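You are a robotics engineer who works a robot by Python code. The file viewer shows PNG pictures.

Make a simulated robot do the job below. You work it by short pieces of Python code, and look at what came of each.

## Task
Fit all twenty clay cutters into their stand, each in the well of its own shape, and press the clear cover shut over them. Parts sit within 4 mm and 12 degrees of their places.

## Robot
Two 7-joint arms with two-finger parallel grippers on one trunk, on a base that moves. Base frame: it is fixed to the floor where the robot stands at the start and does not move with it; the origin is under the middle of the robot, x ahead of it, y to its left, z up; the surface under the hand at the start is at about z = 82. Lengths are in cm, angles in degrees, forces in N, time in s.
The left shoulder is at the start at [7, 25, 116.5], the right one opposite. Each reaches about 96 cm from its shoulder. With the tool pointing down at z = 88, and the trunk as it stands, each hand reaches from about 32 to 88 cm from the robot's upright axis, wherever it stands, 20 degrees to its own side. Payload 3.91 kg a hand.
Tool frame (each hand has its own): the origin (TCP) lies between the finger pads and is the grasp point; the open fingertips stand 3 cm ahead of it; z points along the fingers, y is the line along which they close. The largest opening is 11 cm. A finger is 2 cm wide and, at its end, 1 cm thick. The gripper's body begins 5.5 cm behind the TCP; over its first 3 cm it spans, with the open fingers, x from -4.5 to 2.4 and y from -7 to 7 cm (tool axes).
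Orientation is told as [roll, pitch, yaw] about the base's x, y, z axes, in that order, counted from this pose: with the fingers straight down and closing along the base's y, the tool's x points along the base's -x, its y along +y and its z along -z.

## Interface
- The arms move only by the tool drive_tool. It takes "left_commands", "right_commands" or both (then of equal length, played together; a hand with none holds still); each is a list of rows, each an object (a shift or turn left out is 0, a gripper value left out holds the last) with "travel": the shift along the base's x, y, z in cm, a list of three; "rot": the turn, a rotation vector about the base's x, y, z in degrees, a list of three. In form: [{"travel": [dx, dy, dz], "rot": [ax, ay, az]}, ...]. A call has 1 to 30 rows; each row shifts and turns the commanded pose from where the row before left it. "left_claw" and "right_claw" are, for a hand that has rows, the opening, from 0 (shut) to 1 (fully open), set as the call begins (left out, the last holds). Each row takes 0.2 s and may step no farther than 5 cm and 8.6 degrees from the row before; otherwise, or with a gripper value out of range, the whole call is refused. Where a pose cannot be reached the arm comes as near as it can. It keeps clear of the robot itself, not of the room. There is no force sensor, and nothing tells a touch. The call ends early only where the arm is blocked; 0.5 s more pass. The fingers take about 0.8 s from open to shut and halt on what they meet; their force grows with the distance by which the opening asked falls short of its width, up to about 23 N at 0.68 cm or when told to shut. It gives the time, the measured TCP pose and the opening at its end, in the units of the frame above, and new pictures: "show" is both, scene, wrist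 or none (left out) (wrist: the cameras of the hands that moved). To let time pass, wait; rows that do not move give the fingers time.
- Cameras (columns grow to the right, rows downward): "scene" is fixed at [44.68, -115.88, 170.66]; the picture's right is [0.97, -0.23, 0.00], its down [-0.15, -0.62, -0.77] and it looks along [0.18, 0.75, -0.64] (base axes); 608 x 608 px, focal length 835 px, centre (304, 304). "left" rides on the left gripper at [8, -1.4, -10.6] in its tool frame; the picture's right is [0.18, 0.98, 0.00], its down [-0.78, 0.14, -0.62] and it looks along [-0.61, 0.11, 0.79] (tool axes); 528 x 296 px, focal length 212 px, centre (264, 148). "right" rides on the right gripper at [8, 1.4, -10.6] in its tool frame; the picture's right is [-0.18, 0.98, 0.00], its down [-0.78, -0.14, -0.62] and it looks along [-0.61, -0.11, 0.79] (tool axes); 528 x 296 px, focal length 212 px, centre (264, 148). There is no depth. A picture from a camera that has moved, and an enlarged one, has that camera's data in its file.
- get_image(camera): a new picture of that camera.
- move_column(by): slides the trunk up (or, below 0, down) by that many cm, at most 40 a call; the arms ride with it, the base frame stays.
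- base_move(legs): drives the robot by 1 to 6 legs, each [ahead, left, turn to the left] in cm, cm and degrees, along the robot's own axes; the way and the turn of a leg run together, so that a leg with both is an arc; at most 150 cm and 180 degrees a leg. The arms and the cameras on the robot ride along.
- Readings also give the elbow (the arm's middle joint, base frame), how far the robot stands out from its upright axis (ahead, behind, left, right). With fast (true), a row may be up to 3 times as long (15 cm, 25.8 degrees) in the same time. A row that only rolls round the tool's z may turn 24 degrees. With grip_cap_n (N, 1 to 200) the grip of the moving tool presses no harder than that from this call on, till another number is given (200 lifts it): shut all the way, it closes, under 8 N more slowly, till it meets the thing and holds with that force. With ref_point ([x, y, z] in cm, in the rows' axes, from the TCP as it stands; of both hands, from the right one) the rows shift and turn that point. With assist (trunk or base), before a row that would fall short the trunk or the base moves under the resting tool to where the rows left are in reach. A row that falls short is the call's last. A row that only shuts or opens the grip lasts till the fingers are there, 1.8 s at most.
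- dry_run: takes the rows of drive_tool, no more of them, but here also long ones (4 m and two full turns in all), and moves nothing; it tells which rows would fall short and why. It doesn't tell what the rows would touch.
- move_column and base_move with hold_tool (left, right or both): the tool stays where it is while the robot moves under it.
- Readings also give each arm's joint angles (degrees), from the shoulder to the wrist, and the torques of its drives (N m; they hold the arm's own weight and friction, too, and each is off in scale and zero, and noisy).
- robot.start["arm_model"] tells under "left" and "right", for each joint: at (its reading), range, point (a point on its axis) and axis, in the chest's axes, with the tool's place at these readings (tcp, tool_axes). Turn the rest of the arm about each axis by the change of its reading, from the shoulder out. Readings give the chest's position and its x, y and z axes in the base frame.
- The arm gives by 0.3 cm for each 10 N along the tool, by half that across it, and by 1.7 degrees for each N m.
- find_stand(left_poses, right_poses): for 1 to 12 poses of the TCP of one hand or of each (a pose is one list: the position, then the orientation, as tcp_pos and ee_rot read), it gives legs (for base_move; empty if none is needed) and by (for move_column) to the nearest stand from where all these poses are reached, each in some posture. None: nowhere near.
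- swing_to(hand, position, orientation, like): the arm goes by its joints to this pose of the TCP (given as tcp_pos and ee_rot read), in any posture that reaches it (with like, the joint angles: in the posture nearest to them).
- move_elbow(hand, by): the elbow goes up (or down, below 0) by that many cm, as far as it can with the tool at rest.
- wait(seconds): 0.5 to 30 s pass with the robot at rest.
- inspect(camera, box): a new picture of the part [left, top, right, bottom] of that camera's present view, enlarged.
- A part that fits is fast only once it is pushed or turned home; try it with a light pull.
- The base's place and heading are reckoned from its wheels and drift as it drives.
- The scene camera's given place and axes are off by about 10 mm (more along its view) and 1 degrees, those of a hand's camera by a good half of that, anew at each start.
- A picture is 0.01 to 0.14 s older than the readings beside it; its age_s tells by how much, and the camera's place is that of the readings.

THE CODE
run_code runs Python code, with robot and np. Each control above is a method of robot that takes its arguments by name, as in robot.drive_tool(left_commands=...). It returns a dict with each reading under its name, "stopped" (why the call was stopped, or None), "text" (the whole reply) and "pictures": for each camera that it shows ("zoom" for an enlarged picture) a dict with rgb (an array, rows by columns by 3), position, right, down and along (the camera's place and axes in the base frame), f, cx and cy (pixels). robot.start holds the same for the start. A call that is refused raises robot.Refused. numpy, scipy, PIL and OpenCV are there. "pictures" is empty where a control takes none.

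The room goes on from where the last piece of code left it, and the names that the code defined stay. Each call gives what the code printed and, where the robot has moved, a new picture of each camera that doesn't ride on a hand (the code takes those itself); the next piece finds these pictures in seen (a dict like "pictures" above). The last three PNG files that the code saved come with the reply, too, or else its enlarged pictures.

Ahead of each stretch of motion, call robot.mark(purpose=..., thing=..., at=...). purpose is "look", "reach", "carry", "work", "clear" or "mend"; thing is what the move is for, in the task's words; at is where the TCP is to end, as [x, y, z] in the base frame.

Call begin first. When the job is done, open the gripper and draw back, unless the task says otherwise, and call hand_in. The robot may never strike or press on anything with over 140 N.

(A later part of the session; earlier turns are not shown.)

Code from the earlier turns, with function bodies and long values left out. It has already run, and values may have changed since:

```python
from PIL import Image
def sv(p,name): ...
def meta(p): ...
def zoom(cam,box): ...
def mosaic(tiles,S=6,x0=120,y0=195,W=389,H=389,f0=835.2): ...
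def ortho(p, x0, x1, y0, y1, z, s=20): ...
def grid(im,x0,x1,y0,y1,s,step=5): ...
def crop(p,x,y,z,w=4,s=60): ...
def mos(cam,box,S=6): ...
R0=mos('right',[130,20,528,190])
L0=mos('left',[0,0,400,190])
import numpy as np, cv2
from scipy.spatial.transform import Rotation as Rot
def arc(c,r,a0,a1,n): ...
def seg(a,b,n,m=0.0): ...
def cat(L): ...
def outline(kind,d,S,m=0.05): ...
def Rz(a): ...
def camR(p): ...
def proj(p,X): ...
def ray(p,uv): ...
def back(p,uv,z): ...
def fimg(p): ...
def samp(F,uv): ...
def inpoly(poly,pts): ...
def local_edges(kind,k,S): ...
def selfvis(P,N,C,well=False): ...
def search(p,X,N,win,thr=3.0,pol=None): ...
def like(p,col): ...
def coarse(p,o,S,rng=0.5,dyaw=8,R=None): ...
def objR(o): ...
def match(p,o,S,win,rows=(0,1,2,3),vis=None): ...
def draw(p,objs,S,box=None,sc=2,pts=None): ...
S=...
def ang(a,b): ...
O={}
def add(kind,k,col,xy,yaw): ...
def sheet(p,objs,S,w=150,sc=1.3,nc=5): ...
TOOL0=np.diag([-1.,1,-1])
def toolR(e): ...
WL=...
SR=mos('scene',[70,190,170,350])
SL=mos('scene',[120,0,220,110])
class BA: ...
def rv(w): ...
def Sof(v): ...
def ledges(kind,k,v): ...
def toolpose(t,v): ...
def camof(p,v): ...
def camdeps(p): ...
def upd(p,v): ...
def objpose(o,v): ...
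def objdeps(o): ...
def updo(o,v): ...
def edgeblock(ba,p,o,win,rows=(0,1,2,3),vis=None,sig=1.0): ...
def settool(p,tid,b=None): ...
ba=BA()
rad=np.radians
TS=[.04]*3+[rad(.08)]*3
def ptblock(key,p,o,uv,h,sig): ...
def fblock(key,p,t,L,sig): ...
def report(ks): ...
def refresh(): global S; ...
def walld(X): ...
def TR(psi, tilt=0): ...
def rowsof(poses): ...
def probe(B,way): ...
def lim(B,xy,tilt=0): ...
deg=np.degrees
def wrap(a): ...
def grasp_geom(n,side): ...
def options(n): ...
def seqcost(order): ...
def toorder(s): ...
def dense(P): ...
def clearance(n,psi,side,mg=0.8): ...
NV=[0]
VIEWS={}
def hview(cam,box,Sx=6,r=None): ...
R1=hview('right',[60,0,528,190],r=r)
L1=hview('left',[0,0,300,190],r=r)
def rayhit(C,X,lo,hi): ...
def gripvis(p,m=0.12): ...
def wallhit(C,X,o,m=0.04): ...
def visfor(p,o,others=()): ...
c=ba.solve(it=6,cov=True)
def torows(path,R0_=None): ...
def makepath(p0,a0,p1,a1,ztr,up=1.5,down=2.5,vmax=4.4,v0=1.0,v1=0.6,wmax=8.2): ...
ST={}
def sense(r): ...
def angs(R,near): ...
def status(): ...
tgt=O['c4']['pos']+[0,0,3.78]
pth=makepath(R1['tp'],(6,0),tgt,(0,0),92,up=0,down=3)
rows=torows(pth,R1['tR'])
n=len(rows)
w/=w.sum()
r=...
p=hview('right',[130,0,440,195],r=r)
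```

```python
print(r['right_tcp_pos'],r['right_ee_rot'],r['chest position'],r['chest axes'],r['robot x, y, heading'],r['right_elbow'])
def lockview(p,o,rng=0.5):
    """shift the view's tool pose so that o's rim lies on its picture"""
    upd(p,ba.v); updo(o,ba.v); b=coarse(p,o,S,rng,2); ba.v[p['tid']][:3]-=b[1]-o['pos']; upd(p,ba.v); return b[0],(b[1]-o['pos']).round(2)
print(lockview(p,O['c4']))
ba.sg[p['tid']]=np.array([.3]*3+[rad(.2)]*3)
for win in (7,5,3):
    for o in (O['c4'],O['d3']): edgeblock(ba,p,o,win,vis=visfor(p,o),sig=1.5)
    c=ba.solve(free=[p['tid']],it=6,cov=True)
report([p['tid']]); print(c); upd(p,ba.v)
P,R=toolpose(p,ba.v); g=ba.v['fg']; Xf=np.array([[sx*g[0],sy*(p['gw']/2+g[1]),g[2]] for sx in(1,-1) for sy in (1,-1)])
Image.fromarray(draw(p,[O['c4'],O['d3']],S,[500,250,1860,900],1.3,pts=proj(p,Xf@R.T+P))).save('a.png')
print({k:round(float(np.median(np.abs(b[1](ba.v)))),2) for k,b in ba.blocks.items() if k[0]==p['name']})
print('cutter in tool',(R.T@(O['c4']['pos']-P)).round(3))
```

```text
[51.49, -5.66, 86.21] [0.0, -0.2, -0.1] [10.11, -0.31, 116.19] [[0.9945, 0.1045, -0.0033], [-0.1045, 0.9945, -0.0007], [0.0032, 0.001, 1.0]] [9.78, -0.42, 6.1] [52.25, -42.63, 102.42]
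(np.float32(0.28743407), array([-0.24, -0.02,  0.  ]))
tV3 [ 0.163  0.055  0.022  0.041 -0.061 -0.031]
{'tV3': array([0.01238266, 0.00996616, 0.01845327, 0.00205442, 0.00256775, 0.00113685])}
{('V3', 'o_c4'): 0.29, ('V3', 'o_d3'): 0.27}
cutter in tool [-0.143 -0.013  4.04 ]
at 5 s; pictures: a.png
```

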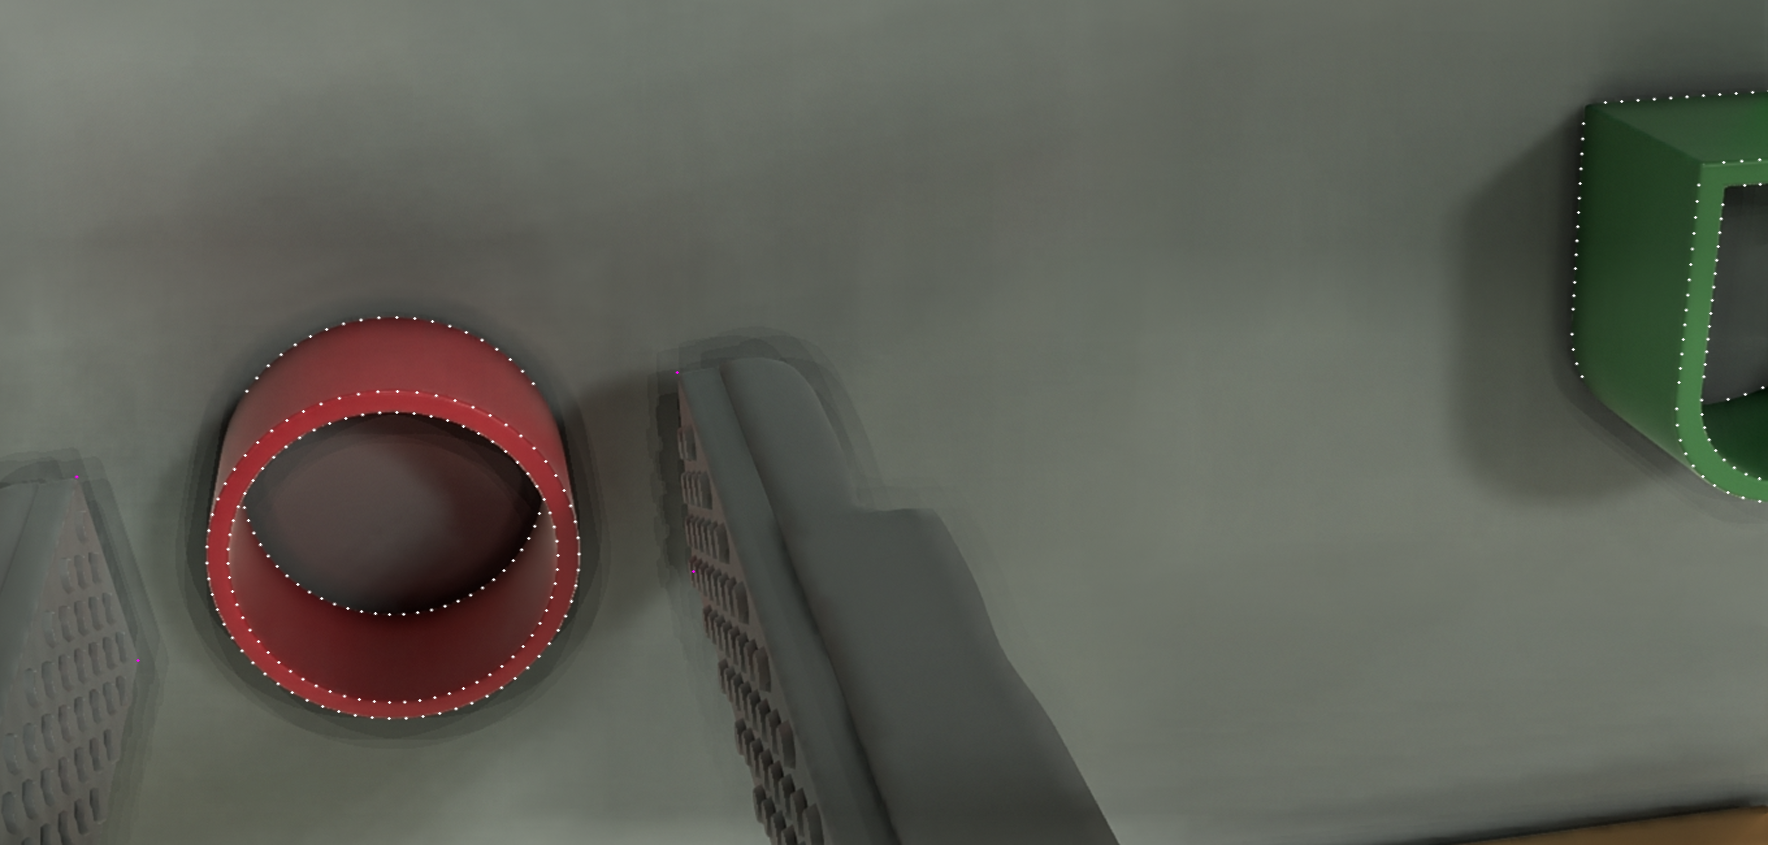

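```python
TS=[.12]*3+[rad(.15)]*3
for k in ba.sg:
    if k[0]=='t' and len(ba.sg[k])==6: ba.sg[k]=np.array(TS)
LOG=[]; CMD={'p':tgt.copy(),'R':TR(0,0)}
def drive(rows,claw=None,**kw):
    if claw is not None: kw['right_claw']=float(np.clip(claw/11,0,1))
    r=robot.drive_tool(right_commands=rows,show='wrist',**kw)
    for x in rows:
        CMD['p']=CMD['p']+x.get('travel',[0,0,0]); CMD['R']=rv(rad(x.get('rot',[0,0,0])))@CMD['R']
    sense(r); return r
def vpose(p):
    P,R=toolpose(p,ba.v); ST['vp'],ST['vR']=P,R; e=lambda A:deg(Rot.from_matrix(A@R.T).as_rotvec()).round(2)
    LOG.append((p['name'],CMD['p'].copy(),CMD['R'].copy(),P,R))
    print(' vis',P.round(2),'| cmd-vis',(CMD['p']-P).round(2),e(CMD['R']),'| cam-vis',(p['tp']-P).round(2),e(p['tR']),'| read-vis',(p['rd'][0]-P).round(2),e(p['rd'][1]))
vpose(p)
robot.mark(purpose='reach',thing='smallest round clay cutter (red)',at=[51.75,-5.65,85.83])
r=drive([{'travel':[0.14,0,-0.25]},{},{},{}],0,grip_cap_n=12); status()
p=hview('right',[190,50,440,175],r=r)
print(lockview(p,O['c4']))
for win in (7,5,3):
    for o in (O['c4'],O['d3']): edgeblock(ba,p,o,win,vis=visfor(p,o),sig=1.5)
    c=ba.solve(free=[p['tid']],it=6,cov=True)
vpose(p); upd(p,ba.v); P,R=toolpose(p,ba.v)
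print({k:round(float(np.median(np.abs(b[1](ba.v)))),2) for k,b in ba.blocks.items() if k[0]==p['name']})
print('cutter in tool',(R.T@(O['c4']['pos']-P)).round(3))
Image.fromarray(draw(p,[O['c4'],O['d3']],S,None,1.1)).save('a.png')
```

```text
vis [51.59 -5.63 86.08] | cmd-vis [ 0.17 -0.02 -0.26] [0.06 0.33 0.16] | cam-vis [-0.16 -0.05 -0.02] [-0.04  0.06  0.03] | read-vis [-0.1  -0.03  0.13] [0.06 0.13 0.06]
t 6.5 stopped None tcp [51.83 -5.7  85.71] psi/tilt/roll [-0.19 -0.04 -0.18] gw 3.26 q [65.5, 35.2, -83.4, 125.4, -111.0, 95.2, -85.7]
(np.float32(0.17227182), array([-0.04,  0.04,  0.  ]))
 vis [51.84 -5.67 85.67] | cmd-vis [ 0.05  0.02 -0.1 ] [0.29 0.03 0.21] | cam-vis [-0.01 -0.03  0.04] [0.11 0.06 0.02] | read-vis [-0.08 -0.05  0.24] [0.09 0.03 0.01]
{('V4', 'o_c4'): 0.96, ('V4', 'o_d3'): 0.22}
cutter in tool [0.088 0.039 3.628]
at 7 s; pictures: scene, a.png
```

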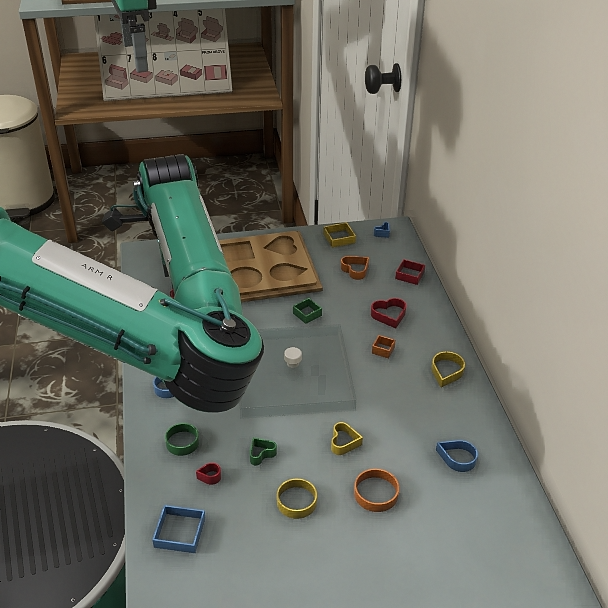

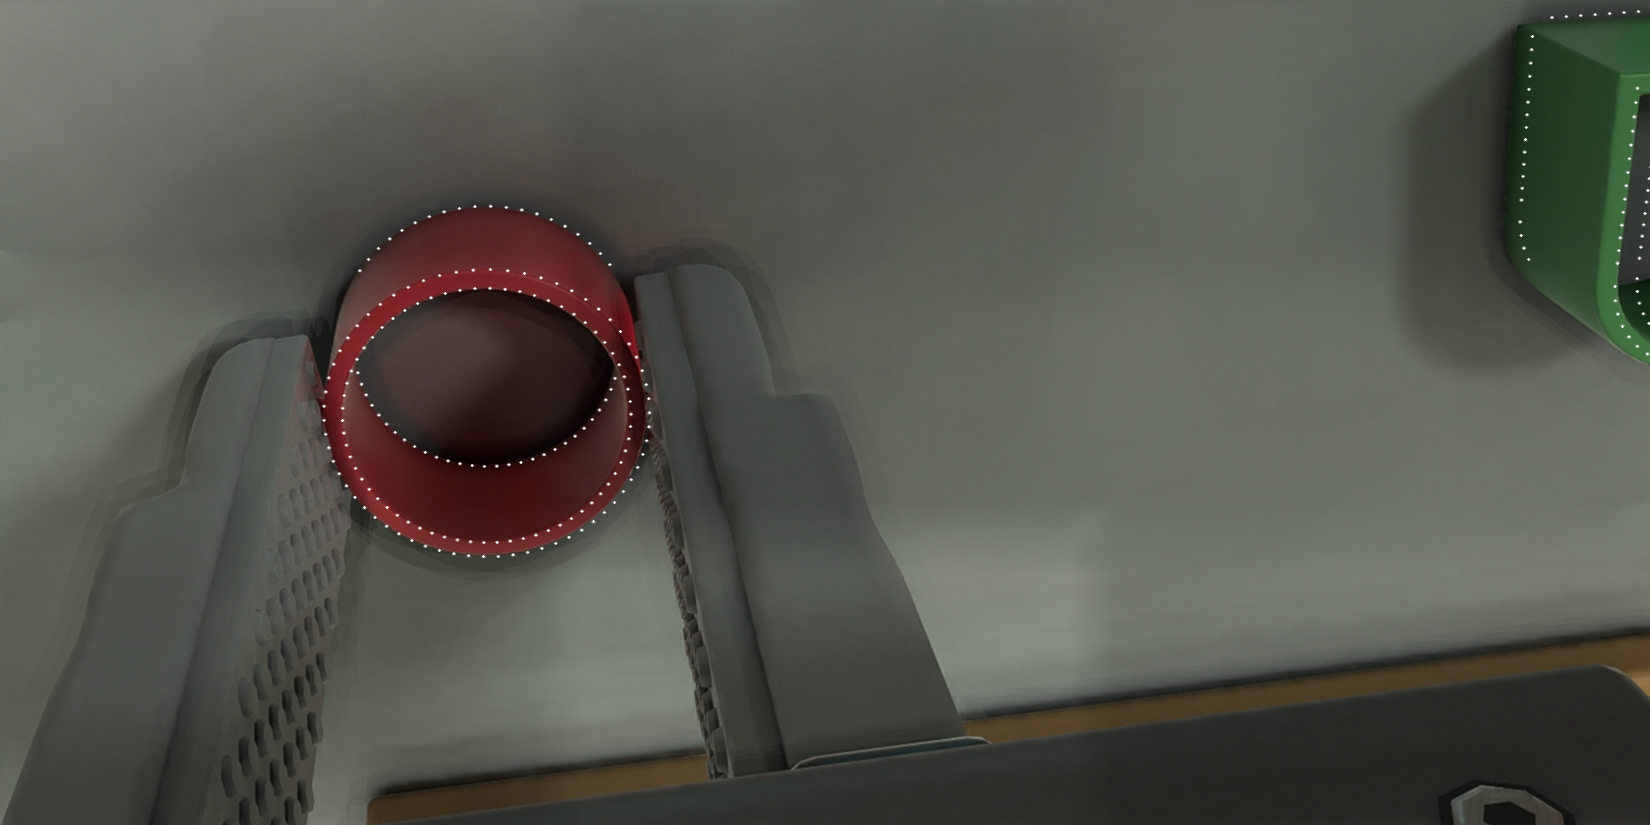

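```python
for k in [k for k in ba.blocks if k[0]=='V4']: del ba.blocks[k]
def gimg(p):
    if 'G' not in p:
        F=cv2.GaussianBlur(p['rgb'].astype(np.float32),(0,0),p['f']/850*1.3)
        p['G']=np.dstack([cv2.Sobel(F,cv2.CV_32F,1,0,ksize=3),cv2.Sobel(F,cv2.CV_32F,0,1,ksize=3)])/8*(p['f']/850)
    return p['G']
def edgepts(p,o,rows,vis):
    P,N=local_edges(o['kind'],o['k'],S); R=objR(o); v=selfvis(P,N,R.T@(p['position']-o['pos']),o['k']<0)
    for j in range(4):
        if j not in rows: v[j]=False
    X=P[v]@R.T+o['pos']; Nw=N[v]@R.T; k=vis(X); return X[k],Nw[k]
def gscore(p,X,N,D):
    uv=proj(p,X); t=proj(p,X+0.01*np.cross([0,0,1.],N))-uv; t/=np.linalg.norm(t,axis=1)[:,None]; n=np.stack([t[:,1],-t[:,0]],1)
    G=gimg(p); H,W=G.shape[:2]; k=(uv[:,0]>15)&(uv[:,0]<W-15)&(uv[:,1]>15)&(uv[:,1]<H-15); X=X[k]; n=n[k]; t=t[k]
    if k.sum()==0: return np.zeros(len(D))
    q=proj(p,X[None]+D[:,None]).astype(int); g=G[np.clip(q[...,1],0,H-1),np.clip(q[...,0],0,W-1)]
    a=np.linalg.norm(g[...,:3]*n[:,0:1]+g[...,3:]*n[:,1:2],axis=2); b=np.linalg.norm(g[...,:3]*t[:,0:1]+g[...,3:]*t[:,1:2],axis=2)
    return np.tanh(np.maximum(a-b,0)/8).mean(1)
def gridD(p,X,rg,rz):
    g=np.arange(-rg,rg+1e-6,0.035); z=np.arange(-rz,rz+1e-6,0.08) if rz>0 else [0]; d=X.mean(0)-p['position']; d/=d[2]
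    D=np.stack(np.meshgrid(g,g,z),-1).reshape(-1,3); return np.c_[D[:,:2],np.zeros(len(D))]+D[:,2:]*d
def qual(keys):
    out={}
    for k in keys:
        r_=np.abs(ba.blocks[k][1](ba.v)); 
        if len(r_): out[k[1]]='%d/%d'%((r_<0.8).sum(),len(r_))
    return out
PLACED={}; HELD={}
def scene_objs(which):
    if which=='stand':
        L=[(o,(1,) if any(q['kind']==o['kind'] for q in PLACED.values()) else (1,3)) for o in WL.values()]
        return L+[(o,(0,1)) for o in PLACED.values() if o.get('ok')]
    return [(o,(0,1,2,3)) for n,o in O.items() if n not in PLACED and n not in HELD]
def occluders(): return list(PLACED.values())+list(HELD.values())
def inview(p,o,m=60):
    c=(o['pos']-p['position'])@camR(p).T; uv=proj(p,o['pos']); H,W=p['rgb'].shape[:2]; m=m+3*p['f']/max(c[2],1)
    return c[2]>3 and -m<uv[0]<W+m and -m<uv[1]<H+m
def fitview(p,which,rg=0.32,rz=0.24,extra=()):
    upd(p,ba.v)
    for o in HELD.values(): o['held']=tview(p); updo(o,ba.v)
    L=[(o,rw) for o,rw in list(scene_objs(which))+list(extra) if inview(p,o)]
    E=[edgepts(p,o,rw,visfor(p,o,occluders())) for o,rw in L]
    if not E or sum(len(e[0]) for e in E)<10: return None
    X=np.vstack([e[0] for e in E]); N=np.vstack([e[1] for e in E]); st_=max(1,len(X)//300); X=X[::st_]; N=N[::st_]
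    D=gridD(p,X,rg,rz); sc=gscore(p,X,N,D); i=sc.argmax(); ba.v[p['tid']][:3]-=D[i]
    for win in (4,3,2.2):
        upd(p,ba.v)
        for o in HELD.values(): updo(o,ba.v)
        for o,rw in L: edgeblock(ba,p,o,win,rw,visfor(p,o,occluders()))
        keys=[(p['name'],o['id']) for o,rw in L]; c=ba.solve(free=[p['tid']],keys=keys,it=4,cov=True)
    upd(p,ba.v)
    for o in HELD.values(): updo(o,ba.v)
    print(' view',p['name'],'score %.2f'%sc[i],qual(keys),'sd',c[p['tid']][:3].round(3)); p['shown']=[dict(o,rows=rw) for o,rw in L]
    return c[p['tid']]
def tview(p): return {k:p[k] for k in('tp','tR','tid','b','gw')}
def fitobj(p,o,rows=(0,1,2,3),rg=0.3,rz=0.24,dy=4,keys=()):
    """fit one cutter (held or standing) in view p"""
    upd(p,ba.v)
    if 'held' in o: o['held']=tview(p)
    updo(o,ba.v); vis=visfor(p,o,occluders() if 'held' not in o else ()); X,N=edgepts(p,o,rows,vis); X=X[::2];N=N[::2]; D=gridD(p,X,rg,rz); best=(-1,)
    Lk=like(p,o['col']); m,_=outline(o['kind'],o['k']*S['step']+S['t']/2,S); m=np.c_[m,np.full(len(m),S['h'])]@o['R'].T+o['pos']; m=m[vis(m)][::2]
    for a in ([0] if o['kind']=='c' else rad(np.arange(-dy,dy+.1,1.))):
        Z=Rz(a); sc=gscore(p,(X-o['pos'])@Z.T+o['pos'],N@Z.T,D); top=np.argsort(-sc)[:60]
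        lk=(samp(Lk,proj(p,((m-o['pos'])@Z.T+o['pos'])[None]+D[top][:,None]))>0.03).mean(1); s2=sc[top]+0.3*lk; i=s2.argmax()
        if s2[i]>best[0]: best=(s2[i],D[top[i]],a)
    q=ba.v[o['id']]
    if 'held' in o:
        P,R=toolpose(p,ba.v); q[:3]+=R.T@best[1]; q[3:]=Rot.from_matrix(R.T@Rz(best[2])@R@rv(q[3:])).as_rotvec()
    else: q[:2]+=best[1][:2]; q[2]+=best[2]
    key=(p['name'],o['id'])
    for win in (4,3,2.2):
        updo(o,ba.v); edgeblock(ba,p,o,win,rows,visfor(p,o,occluders() if 'held' not in o else ())); c=ba.solve(free=[o['id']],keys=[key]+list(keys),it=4,cov=True)
    updo(o,ba.v); print(' obj',o['id'],'score %.2f'%best[0],qual([key]),'sd',c[o['id']][:3].round(3)); p.setdefault('shown',[]).append(dict(o,rows=rows,dc=(0,255,255)))
def hold(n,p,P,R):
    o=O[n]; q=R.T@(o['pos']-P); g,w=grasp_geom(n,ST.get('side',0)); q[1]-=(R.T@(o['pos']+o['R']@np.r_[g,0]-P))[1]
    h=dict(kind=o['kind'],k=o['k'],col=o['col'],id='H'+n+p['name'],held=tview(p),R0=R.T@o['R'])
    ba.add(h['id'],np.r_[q,0,0,0],[.4,.4,.3,rad(1),rad(1),rad(6) if o['kind']!='c' else rad(.1)]); HELD.clear(); HELD[n]=h; return updo(h,ba.v)
def showheld(h):
    q=ba.v[h['id']]; print(' in hand',q[:3].round(3),deg(q[3:]).round(2),'world',h['pos'].round(3),'up',deg(h['R'][:2,2]).round(2),'yaw %.2f'%deg(h['yaw']))
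def overlay(p,name='a.png',sc=1.3,box=None):
    im=draw(p,[],S,box,sc); b=(0,0) if box is None else np.maximum(np.array(box[:2],int),0)
    for o in p.get('shown',[]):
        X,N=edgepts(p,o,o['rows'],visfor(p,o,[q for q in occluders() if q['id']!=o['id']] if 'held' not in o else ()))
        for u in (proj(p,X)-b)*sc-0.5:
            if np.all(np.abs(u)<1e4): cv2.circle(im,(int(u[0]*16),int(u[1]*16)),12,o.get('dc',(255,255,255)),-1,cv2.LINE_AA,4)
    Image.fromarray(im).save(name)
ba.v['tV4'][:]=0
h=hold('c4',p,LOG[0][3]+[0.14,0,-0.25],LOG[0][4]); fitview(p,'table'); vpose(p); fitobj(p,h); showheld(h); overlay(p,sc=1.1)
```

```text
view V4 score 0.57 {'o_d3': '58/67'} sd [0.029 0.032 0.041]
 vis [51.85 -5.56 85.73] | cmd-vis [ 0.04 -0.09 -0.16] [0.23 0.03 0.08] | cam-vis [-0.03 -0.14 -0.02] [ 0.05  0.07 -0.11] | read-vis [-0.09 -0.16  0.18] [ 0.03  0.03 -0.12]
 obj Hc4V4 score 1.03 {'Hc4V4': '141/160'} sd [0.014 0.006 0.023]
 in hand [0.033 0.003 3.754] [-0.04 -0.02  0.  ] world [51.823 -5.567 81.978] up [0.27 0.12] yaw 2.19
at 7 s; pictures: a.png
```

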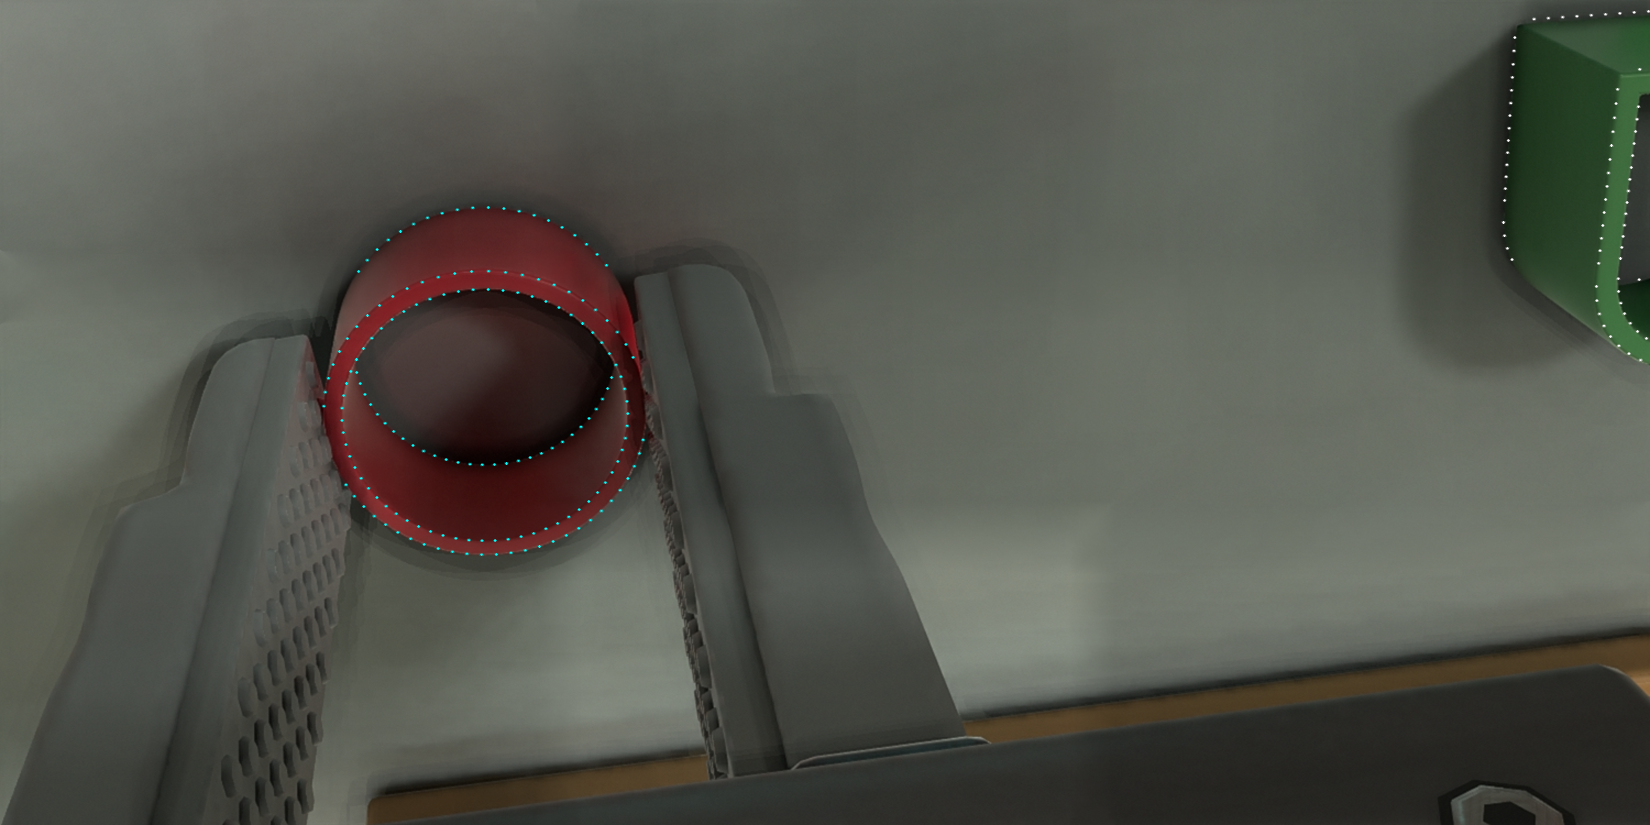

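```python
def run(path,claw=None,R0_=None,lead=0):
    rows=[{}]*lead+torows(path,R0_)
    assert len(rows)<=30,len(rows)
    d=robot.dry_run(right_commands=rows)['text']
    if 'every row' not in d: raise Exception(d)
    r=drive(rows,claw); ST['a']=tuple(path[-1][1:]); status(); return r
def hover_target(n,psi,tilt,dz):
    h=HELD[n]; q=ba.v[h['id']]; Rin=rv(q[3:])@h['R0']; W=WL[n[0]]
    if n[0]!='c':
        Rc=TR(psi,tilt)@Rin; e=deg(W['yaw']-np.arctan2(Rc[1,0],Rc[0,0])); per=90 if n[0]=='s' else 360; psi+=(e+per/2)%per-per/2
    return W['pos']+[0,0,dz]-TR(psi,tilt)@q[:3],psi
def carry(n,psi,tilt=0,dz=1.9,ztr=91.5,**kw):
    tg,psi=hover_target(n,psi,tilt,dz)
    pth=makepath(ST['vp'],ST['a'],tg,(psi,tilt),ztr,**{'up':2.0,'down':1.0,**kw})
    robot.mark(purpose='carry',thing=NAME(n),at=[float(x) for x in tg-[0,0,dz]])
    return run(pth,None,ST['vR'])
def NAME(n): return {'c':'round','s':'square','h':'heart','d':'drop'}[n[0]]+' clay cutter ('+{'r':'red','o':'orange','y':'yellow','g':'green','b':'blue'}[O[n]['col']]+')'
def look_hover(n,box=[120,8,440,176],Sx=4):
    p=hview('right',box,Sx,r=ST['r']); h0=HELD[n]; h=dict(h0,id='H'+n+p['name'],held=tview(p)); ba.add(h['id'],ba.v[h0['id']],[.1,.1,.1,rad(1),rad(1),rad(2) if n[0]!='c' else rad(.1)]); HELD[n]=h
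    fitobj(p,h,rg=0.14,rz=0.16,dy=2); keep=p['shown']; fitview(p,'stand'); p['shown']+=[dict(updo(h,ba.v),rows=(0,1,2,3),dc=(0,255,255))]; vpose(p); showheld(h)
    W=WL[n[0]]; per=90 if n[0]=='s' else 360; e=h['pos']-W['pos']; ey=0 if n[0]=='c' else (deg(h['yaw']-W['yaw'])+per/2)%per-per/2
    print(' held - well',e.round(3),'yaw %.2f'%ey); ST['e']=e; ST['ey']=ey; ST['view']=p; overlay(p); return p
ST['vp']=ST['vp']+[0,0,ba.v['zt'][0]-h['pos'][2]]
r=carry('c4',0,ztr=89.5); p=look_hover('c4')
```

```text
t 8.7 stopped None tcp [62.79 -3.88 88.59] psi/tilt/roll [-0.13 -0.    0.26] gw 3.25 q [71.0, 31.4, -79.8, 108.0, -105.6, 94.7, -99.4]
 obj Hc4V5 score 0.95 {'Hc4V5': '139/156'} sd [0.02  0.009 0.033]
 view V5 score 0.83 {'w_c': '32/33', 'w_s': '86/86', 'w_h': '18/18', 'w_d': '23/23'} sd [0.008 0.009 0.014]
 vis [62.91 -3.91 88.6 ] | cmd-vis [ 0.1  -0.01 -0.15] [0.03 0.07 0.18] | cam-vis [-0.12  0.03 -0.01] [ 0.07  0.04 -0.02] | read-vis [-0.05 -0.05  0.04] [0.   0.04 0.01]
 in hand [0.029 0.004 3.761] [ 0.02 -0.24  0.  ] world [62.881 -3.891 84.841] up [ 0.06 -0.24] yaw 2.17
 held - well [-0.053 -0.074  1.815] yaw 0.00
at 9 s; pictures: scene, a.png
```

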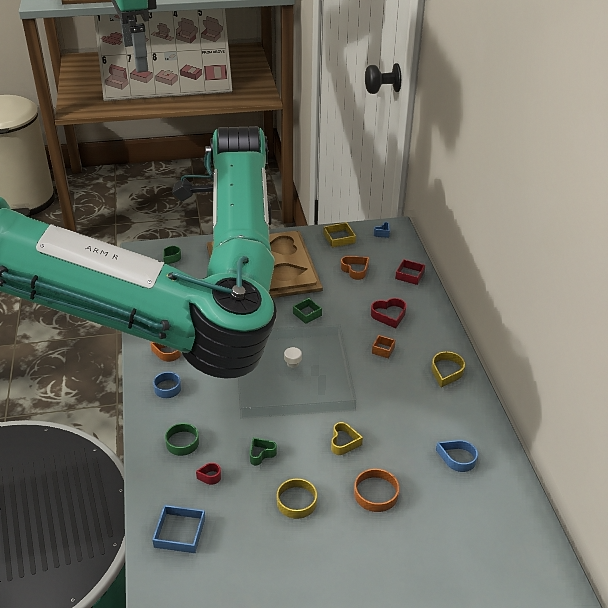

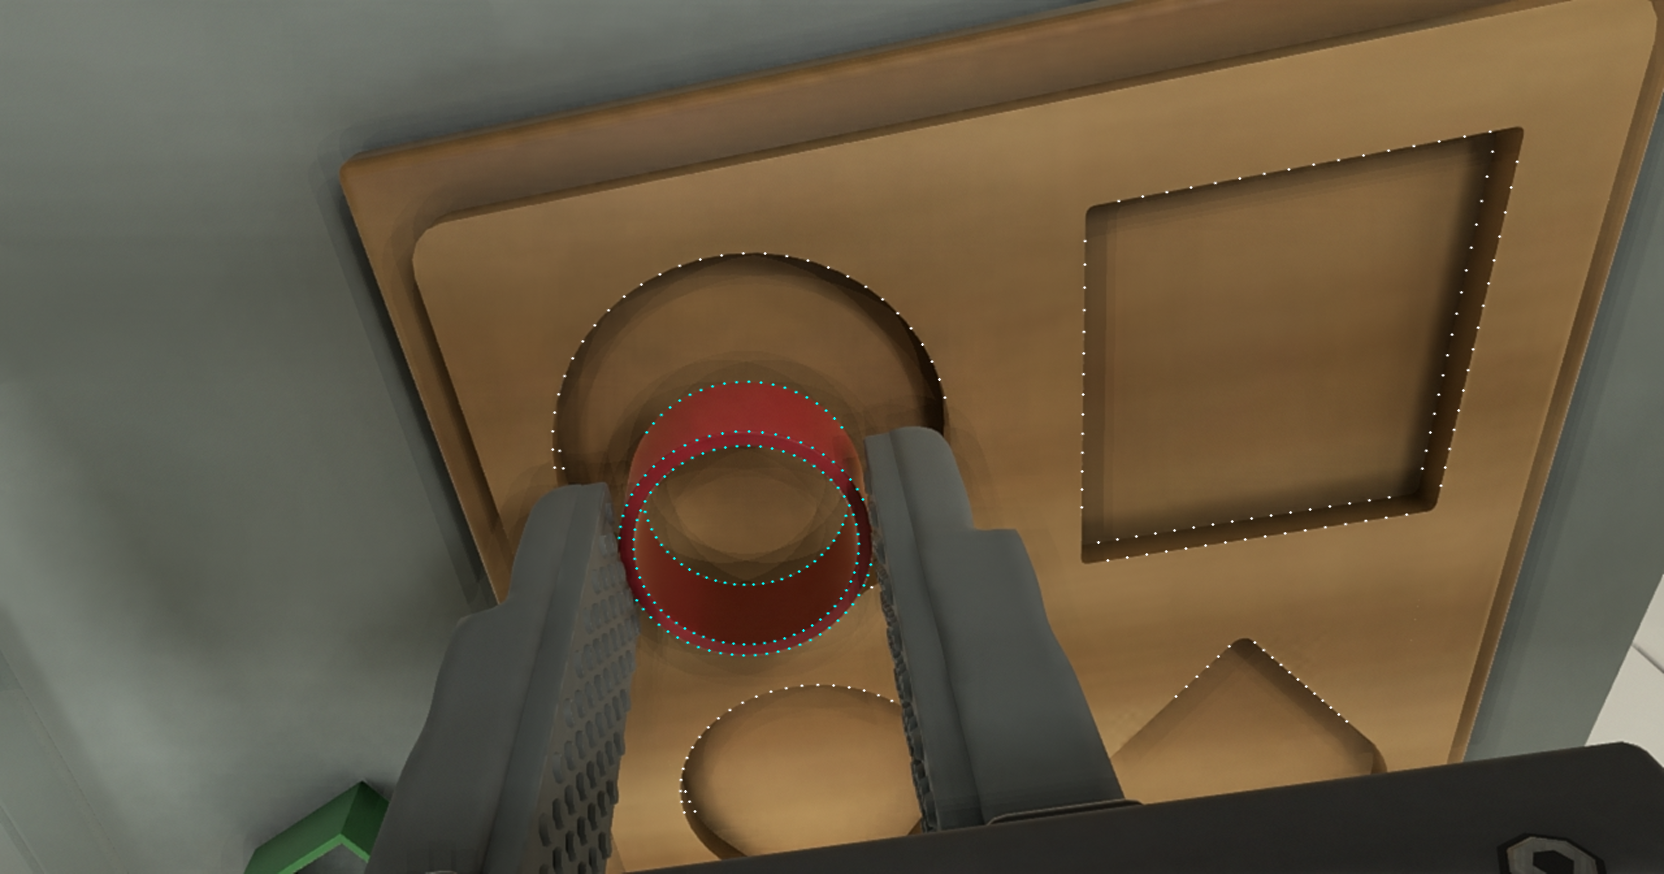

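```python
def insert(n,bias=(0,0),dz=0.04,yaw=True):
    e=ST['e']; c=np.r_[-e[:2]+bias,0]; ey=-ST['ey'] if yaw else 0; h=HELD[n]
    arm=h['pos']-ST['vp']; c-=Rz(rad(ey))@arm-arm; H=e[2]-dz
    rows=[{'travel':[float(c[0]),float(c[1]),0.],'rot':[0,0,float(ey)]}]+[{'travel':[0,0,float(-H*f)]} for f in (0.08,0.17,0.25,0.25,0.17,0.08)]
    robot.mark(purpose='carry',thing=NAME(n),at=[float(x) for x in ST['vp']+c-[0,0,H]])
    r=drive(rows); ST['a']=(ST['a'][0]+ey,ST['a'][1]); status(); return r
r=insert('c4'); p=look_hover('c4')
```

```text
t 10.4 stopped None tcp [63.08 -3.64 86.74] psi/tilt/roll [-0.05 -0.    0.11] gw 3.25 q [69.7, 30.9, -80.8, 106.9, -107.1, 93.2, -99.8]
 obj Hc4V6 score 1.04 {'Hc4V6': '152/159'} sd [0.019 0.009 0.031]
 view V6 score 0.83 {'w_c': '52/52', 'w_s': '80/81', 'w_h': '8/8', 'w_d': '17/17'} sd [0.007 0.007 0.013]
 vis [62.99 -3.65 86.83] | cmd-vis [ 0.07 -0.19 -0.15] [0.04 0.02 0.23] | cam-vis [ 0.09  0.02 -0.09] [-0.07 -0.01  0.1 ] | read-vis [-0.01  0.01  0.01] [ 0.02 -0.01  0.05]
 in hand [0.034 0.005 3.749] [ 0.02 -0.06 -0.  ] world [62.954 -3.636 83.082] up [ 0.27 -0.23] yaw 2.12
 held - well [0.02  0.182 0.055] yaw 0.00
at 10 s; pictures: scene, a.png
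```

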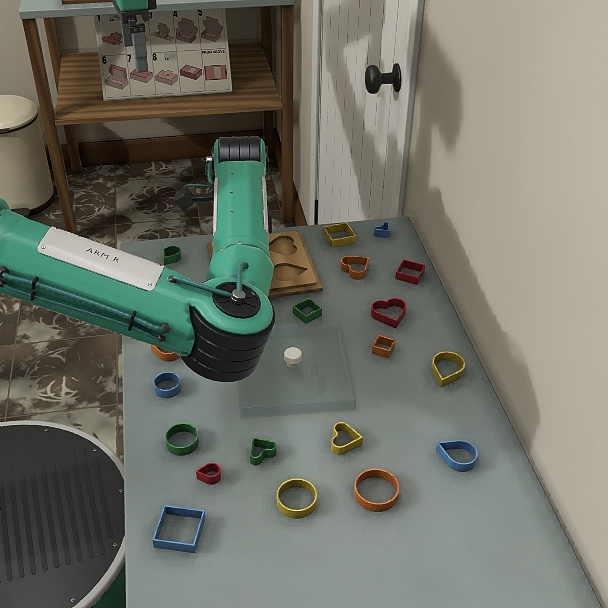

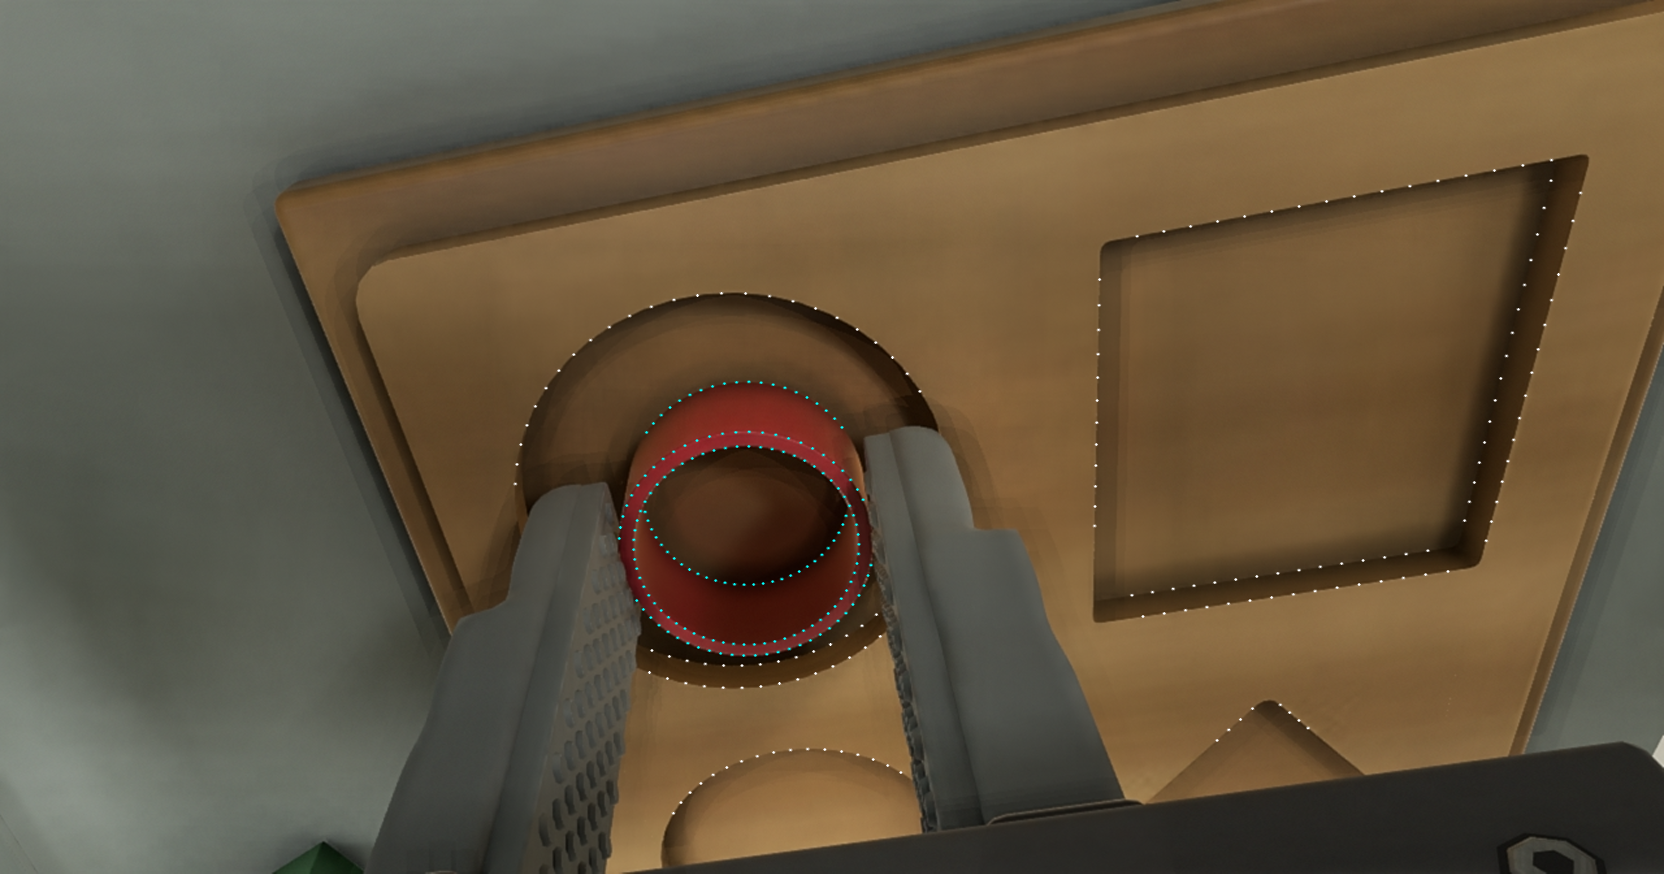

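```python
def nudge(n,d,ey=0.,rows=1):
    robot.mark(purpose='carry',thing=NAME(n),at=[float(x) for x in ST['vp']+d])
    r=drive([{'travel':[float(x)/rows for x in d],'rot':[0,0,float(ey)/rows]}]*rows); ST['a']=(ST['a'][0]+ey,ST['a'][1]); status(); return r
r=nudge('c4',np.array([-0.02,-0.17,0]),rows=2); p=look_hover('c4'); print(r['right_joint torques'],r['chest position'])
```

```text
t 11.3 stopped None tcp [62.98 -3.86 86.85] psi/tilt/roll [-0.19  0.04  0.21] gw 3.25 q [69.7, 31.3, -80.8, 107.2, -107.1, 93.2, -100.0]
 obj Hc4V7 score 1.01 {'Hc4V7': '150/159'} sd [0.019 0.009 0.031]
 view V7 score 0.84 {'w_c': '51/51', 'w_s': '84/84', 'w_h': '8/8', 'w_d': '16/16'} sd [0.007 0.007 0.013]
 vis [62.99 -3.87 86.85] | cmd-vis [ 0.05 -0.14 -0.16] [0.03 0.05 0.22] | cam-vis [-0.01  0.02  0.  ] [ 0.02 -0.02 -0.05] | read-vis [-0.01 -0.01 -0.1 ] [0.01 0.02 0.04]
 in hand [0.037 0.005 3.745] [ 0.01 -0.04 -0.  ] world [62.956 -3.855 83.101] up [ 0.27 -0.24] yaw 2.13
 held - well [ 0.023 -0.038  0.075] yaw 0.00
[14.61, 2.5, 6.75, 3.1, 0.12, 0.15, 0.17] [10.15, -0.3, 116.19]
at 11 s; pictures: scene, a.png
```

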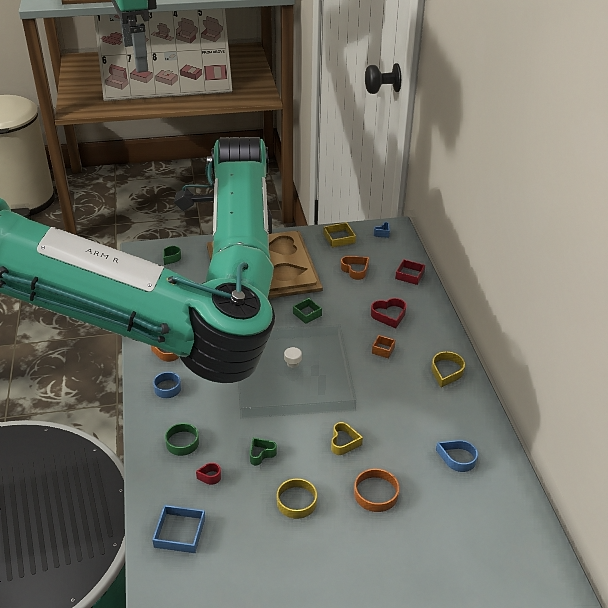

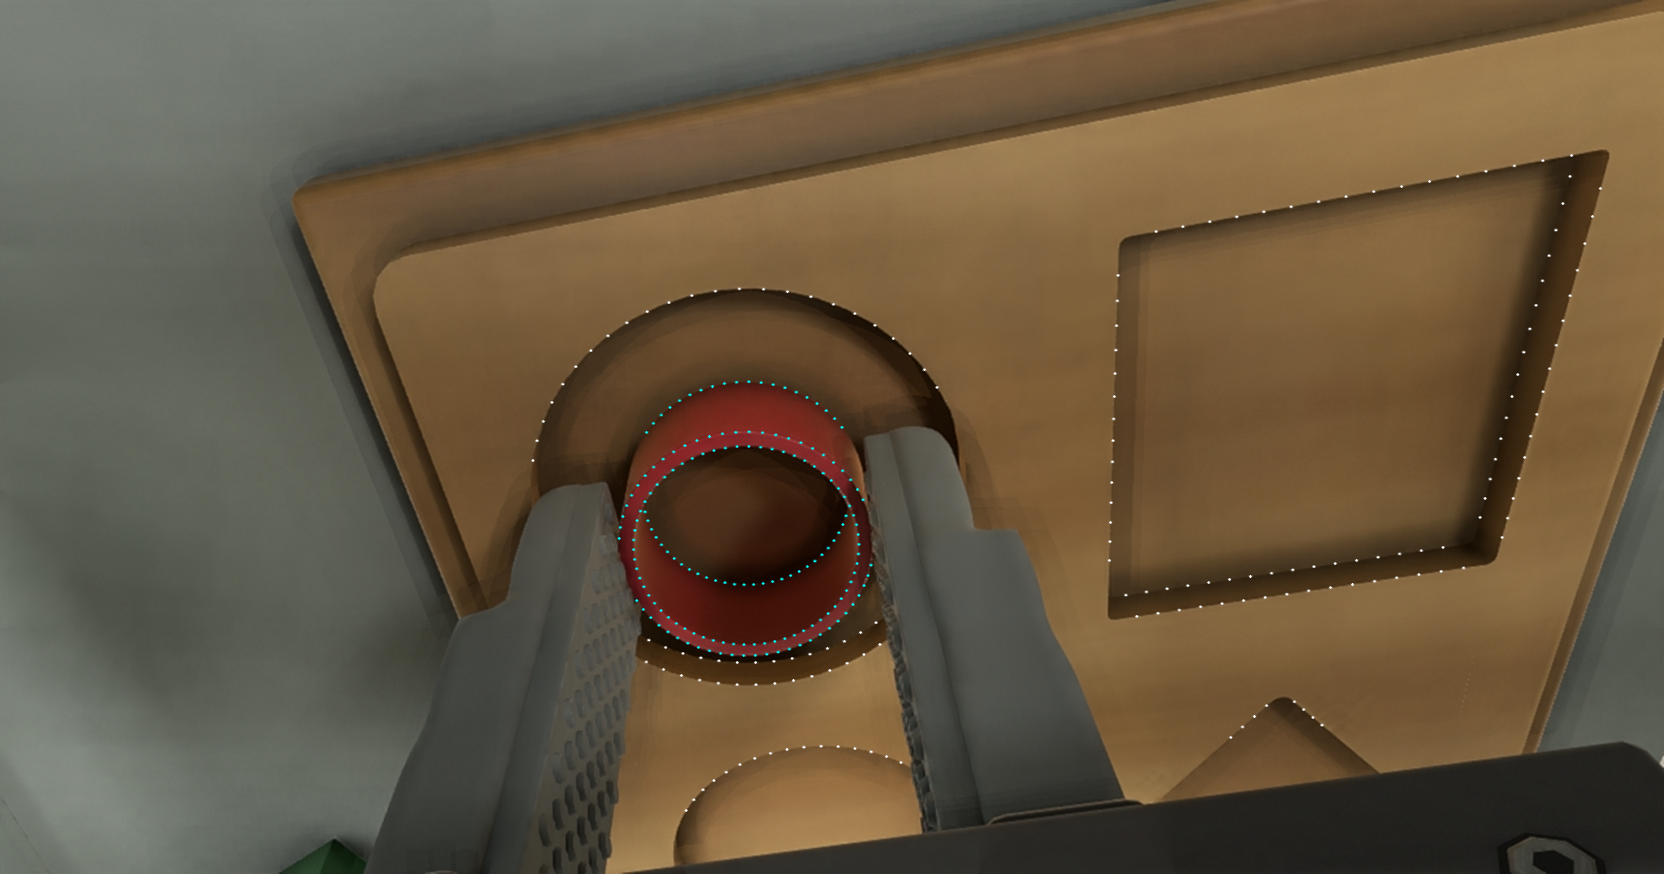

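```python
def release(n,op=0.7,rise=2.2):
    h=HELD.pop(n); g,w=grasp_geom(n,0 if n[0]!='h' else 1)
    o=dict(kind=h['kind'],k=h['k'],col=h['col'],id='P'+n,z='zw'); ba.add(o['id'],[*h['pos'][:2],h['yaw']],[.15,.15,rad(4) if n[0]!='c' else rad(.1)]); PLACED[n]=updo(o,ba.v)
    robot.mark(purpose='clear',thing=NAME(n),at=[float(x) for x in ST['vp']+[0,0,rise]])
    r=drive([{},{}]+[{'travel':[0,0,rise*f]} for f in (0.2,0.4,0.4)],w+op); status(); return r
def look_placed(n,box=[120,8,440,176],Sx=4):
    p=hview('right',box,Sx,r=ST['r']); same=[m for m in PLACED if m[0]==n[0]]
    for m in same: PLACED[m]['ok']=False
    fitview(p,'stand'); vpose(p)
    for m in sorted(same):
        o=PLACED[m]; ba.mu[o['id']]=ba.v[o['id']].copy(); fitobj(p,o,(0,1,2) if m==n else (0,1),rg=0.14,rz=0,dy=3); o['ok']=True
    W=WL[n[0]]; per=90 if n[0]=='s' else 360
    for m in sorted(same): o=PLACED[m]; print('  ',m,'off',(o['pos']-W['pos'])[:2].round(3),'yaw %.2f'%(0 if n[0]=='c' else (deg(o['yaw']-W['yaw'])+per/2)%per-per/2))
    ST['view']=p; overlay(p); return p
r=release('c4'); p=look_placed('c4')
```

```text
t 12.9 stopped None tcp [62.9  -3.93 88.97] psi/tilt/roll [-0.08  0.02  0.18] gw 4.04 q [71.4, 31.5, -79.6, 108.1, -105.0, 95.0, -99.5]
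 view V8 score 0.84 {'w_c': '51/51', 'w_s': '74/75', 'w_h': '16/16', 'w_d': '29/30'} sd [0.01  0.01  0.013]
 vis [62.97 -3.92 89.08] | cmd-vis [ 0.07 -0.09 -0.2 ] [0.06 0.04 0.22] | cam-vis [-0.06 -0.   -0.11] [ 0.02 -0.02  0.06] | read-vis [ 0.01  0.04 -0.07] [0.03 0.01 0.04]
 obj Pc4 score 1.10 {'Pc4': '131/147'} sd [0.005 0.006 0.002]
   c4 off [-0.006 -0.036] yaw 0.00
at 13 s; pictures: scene, a.png
```

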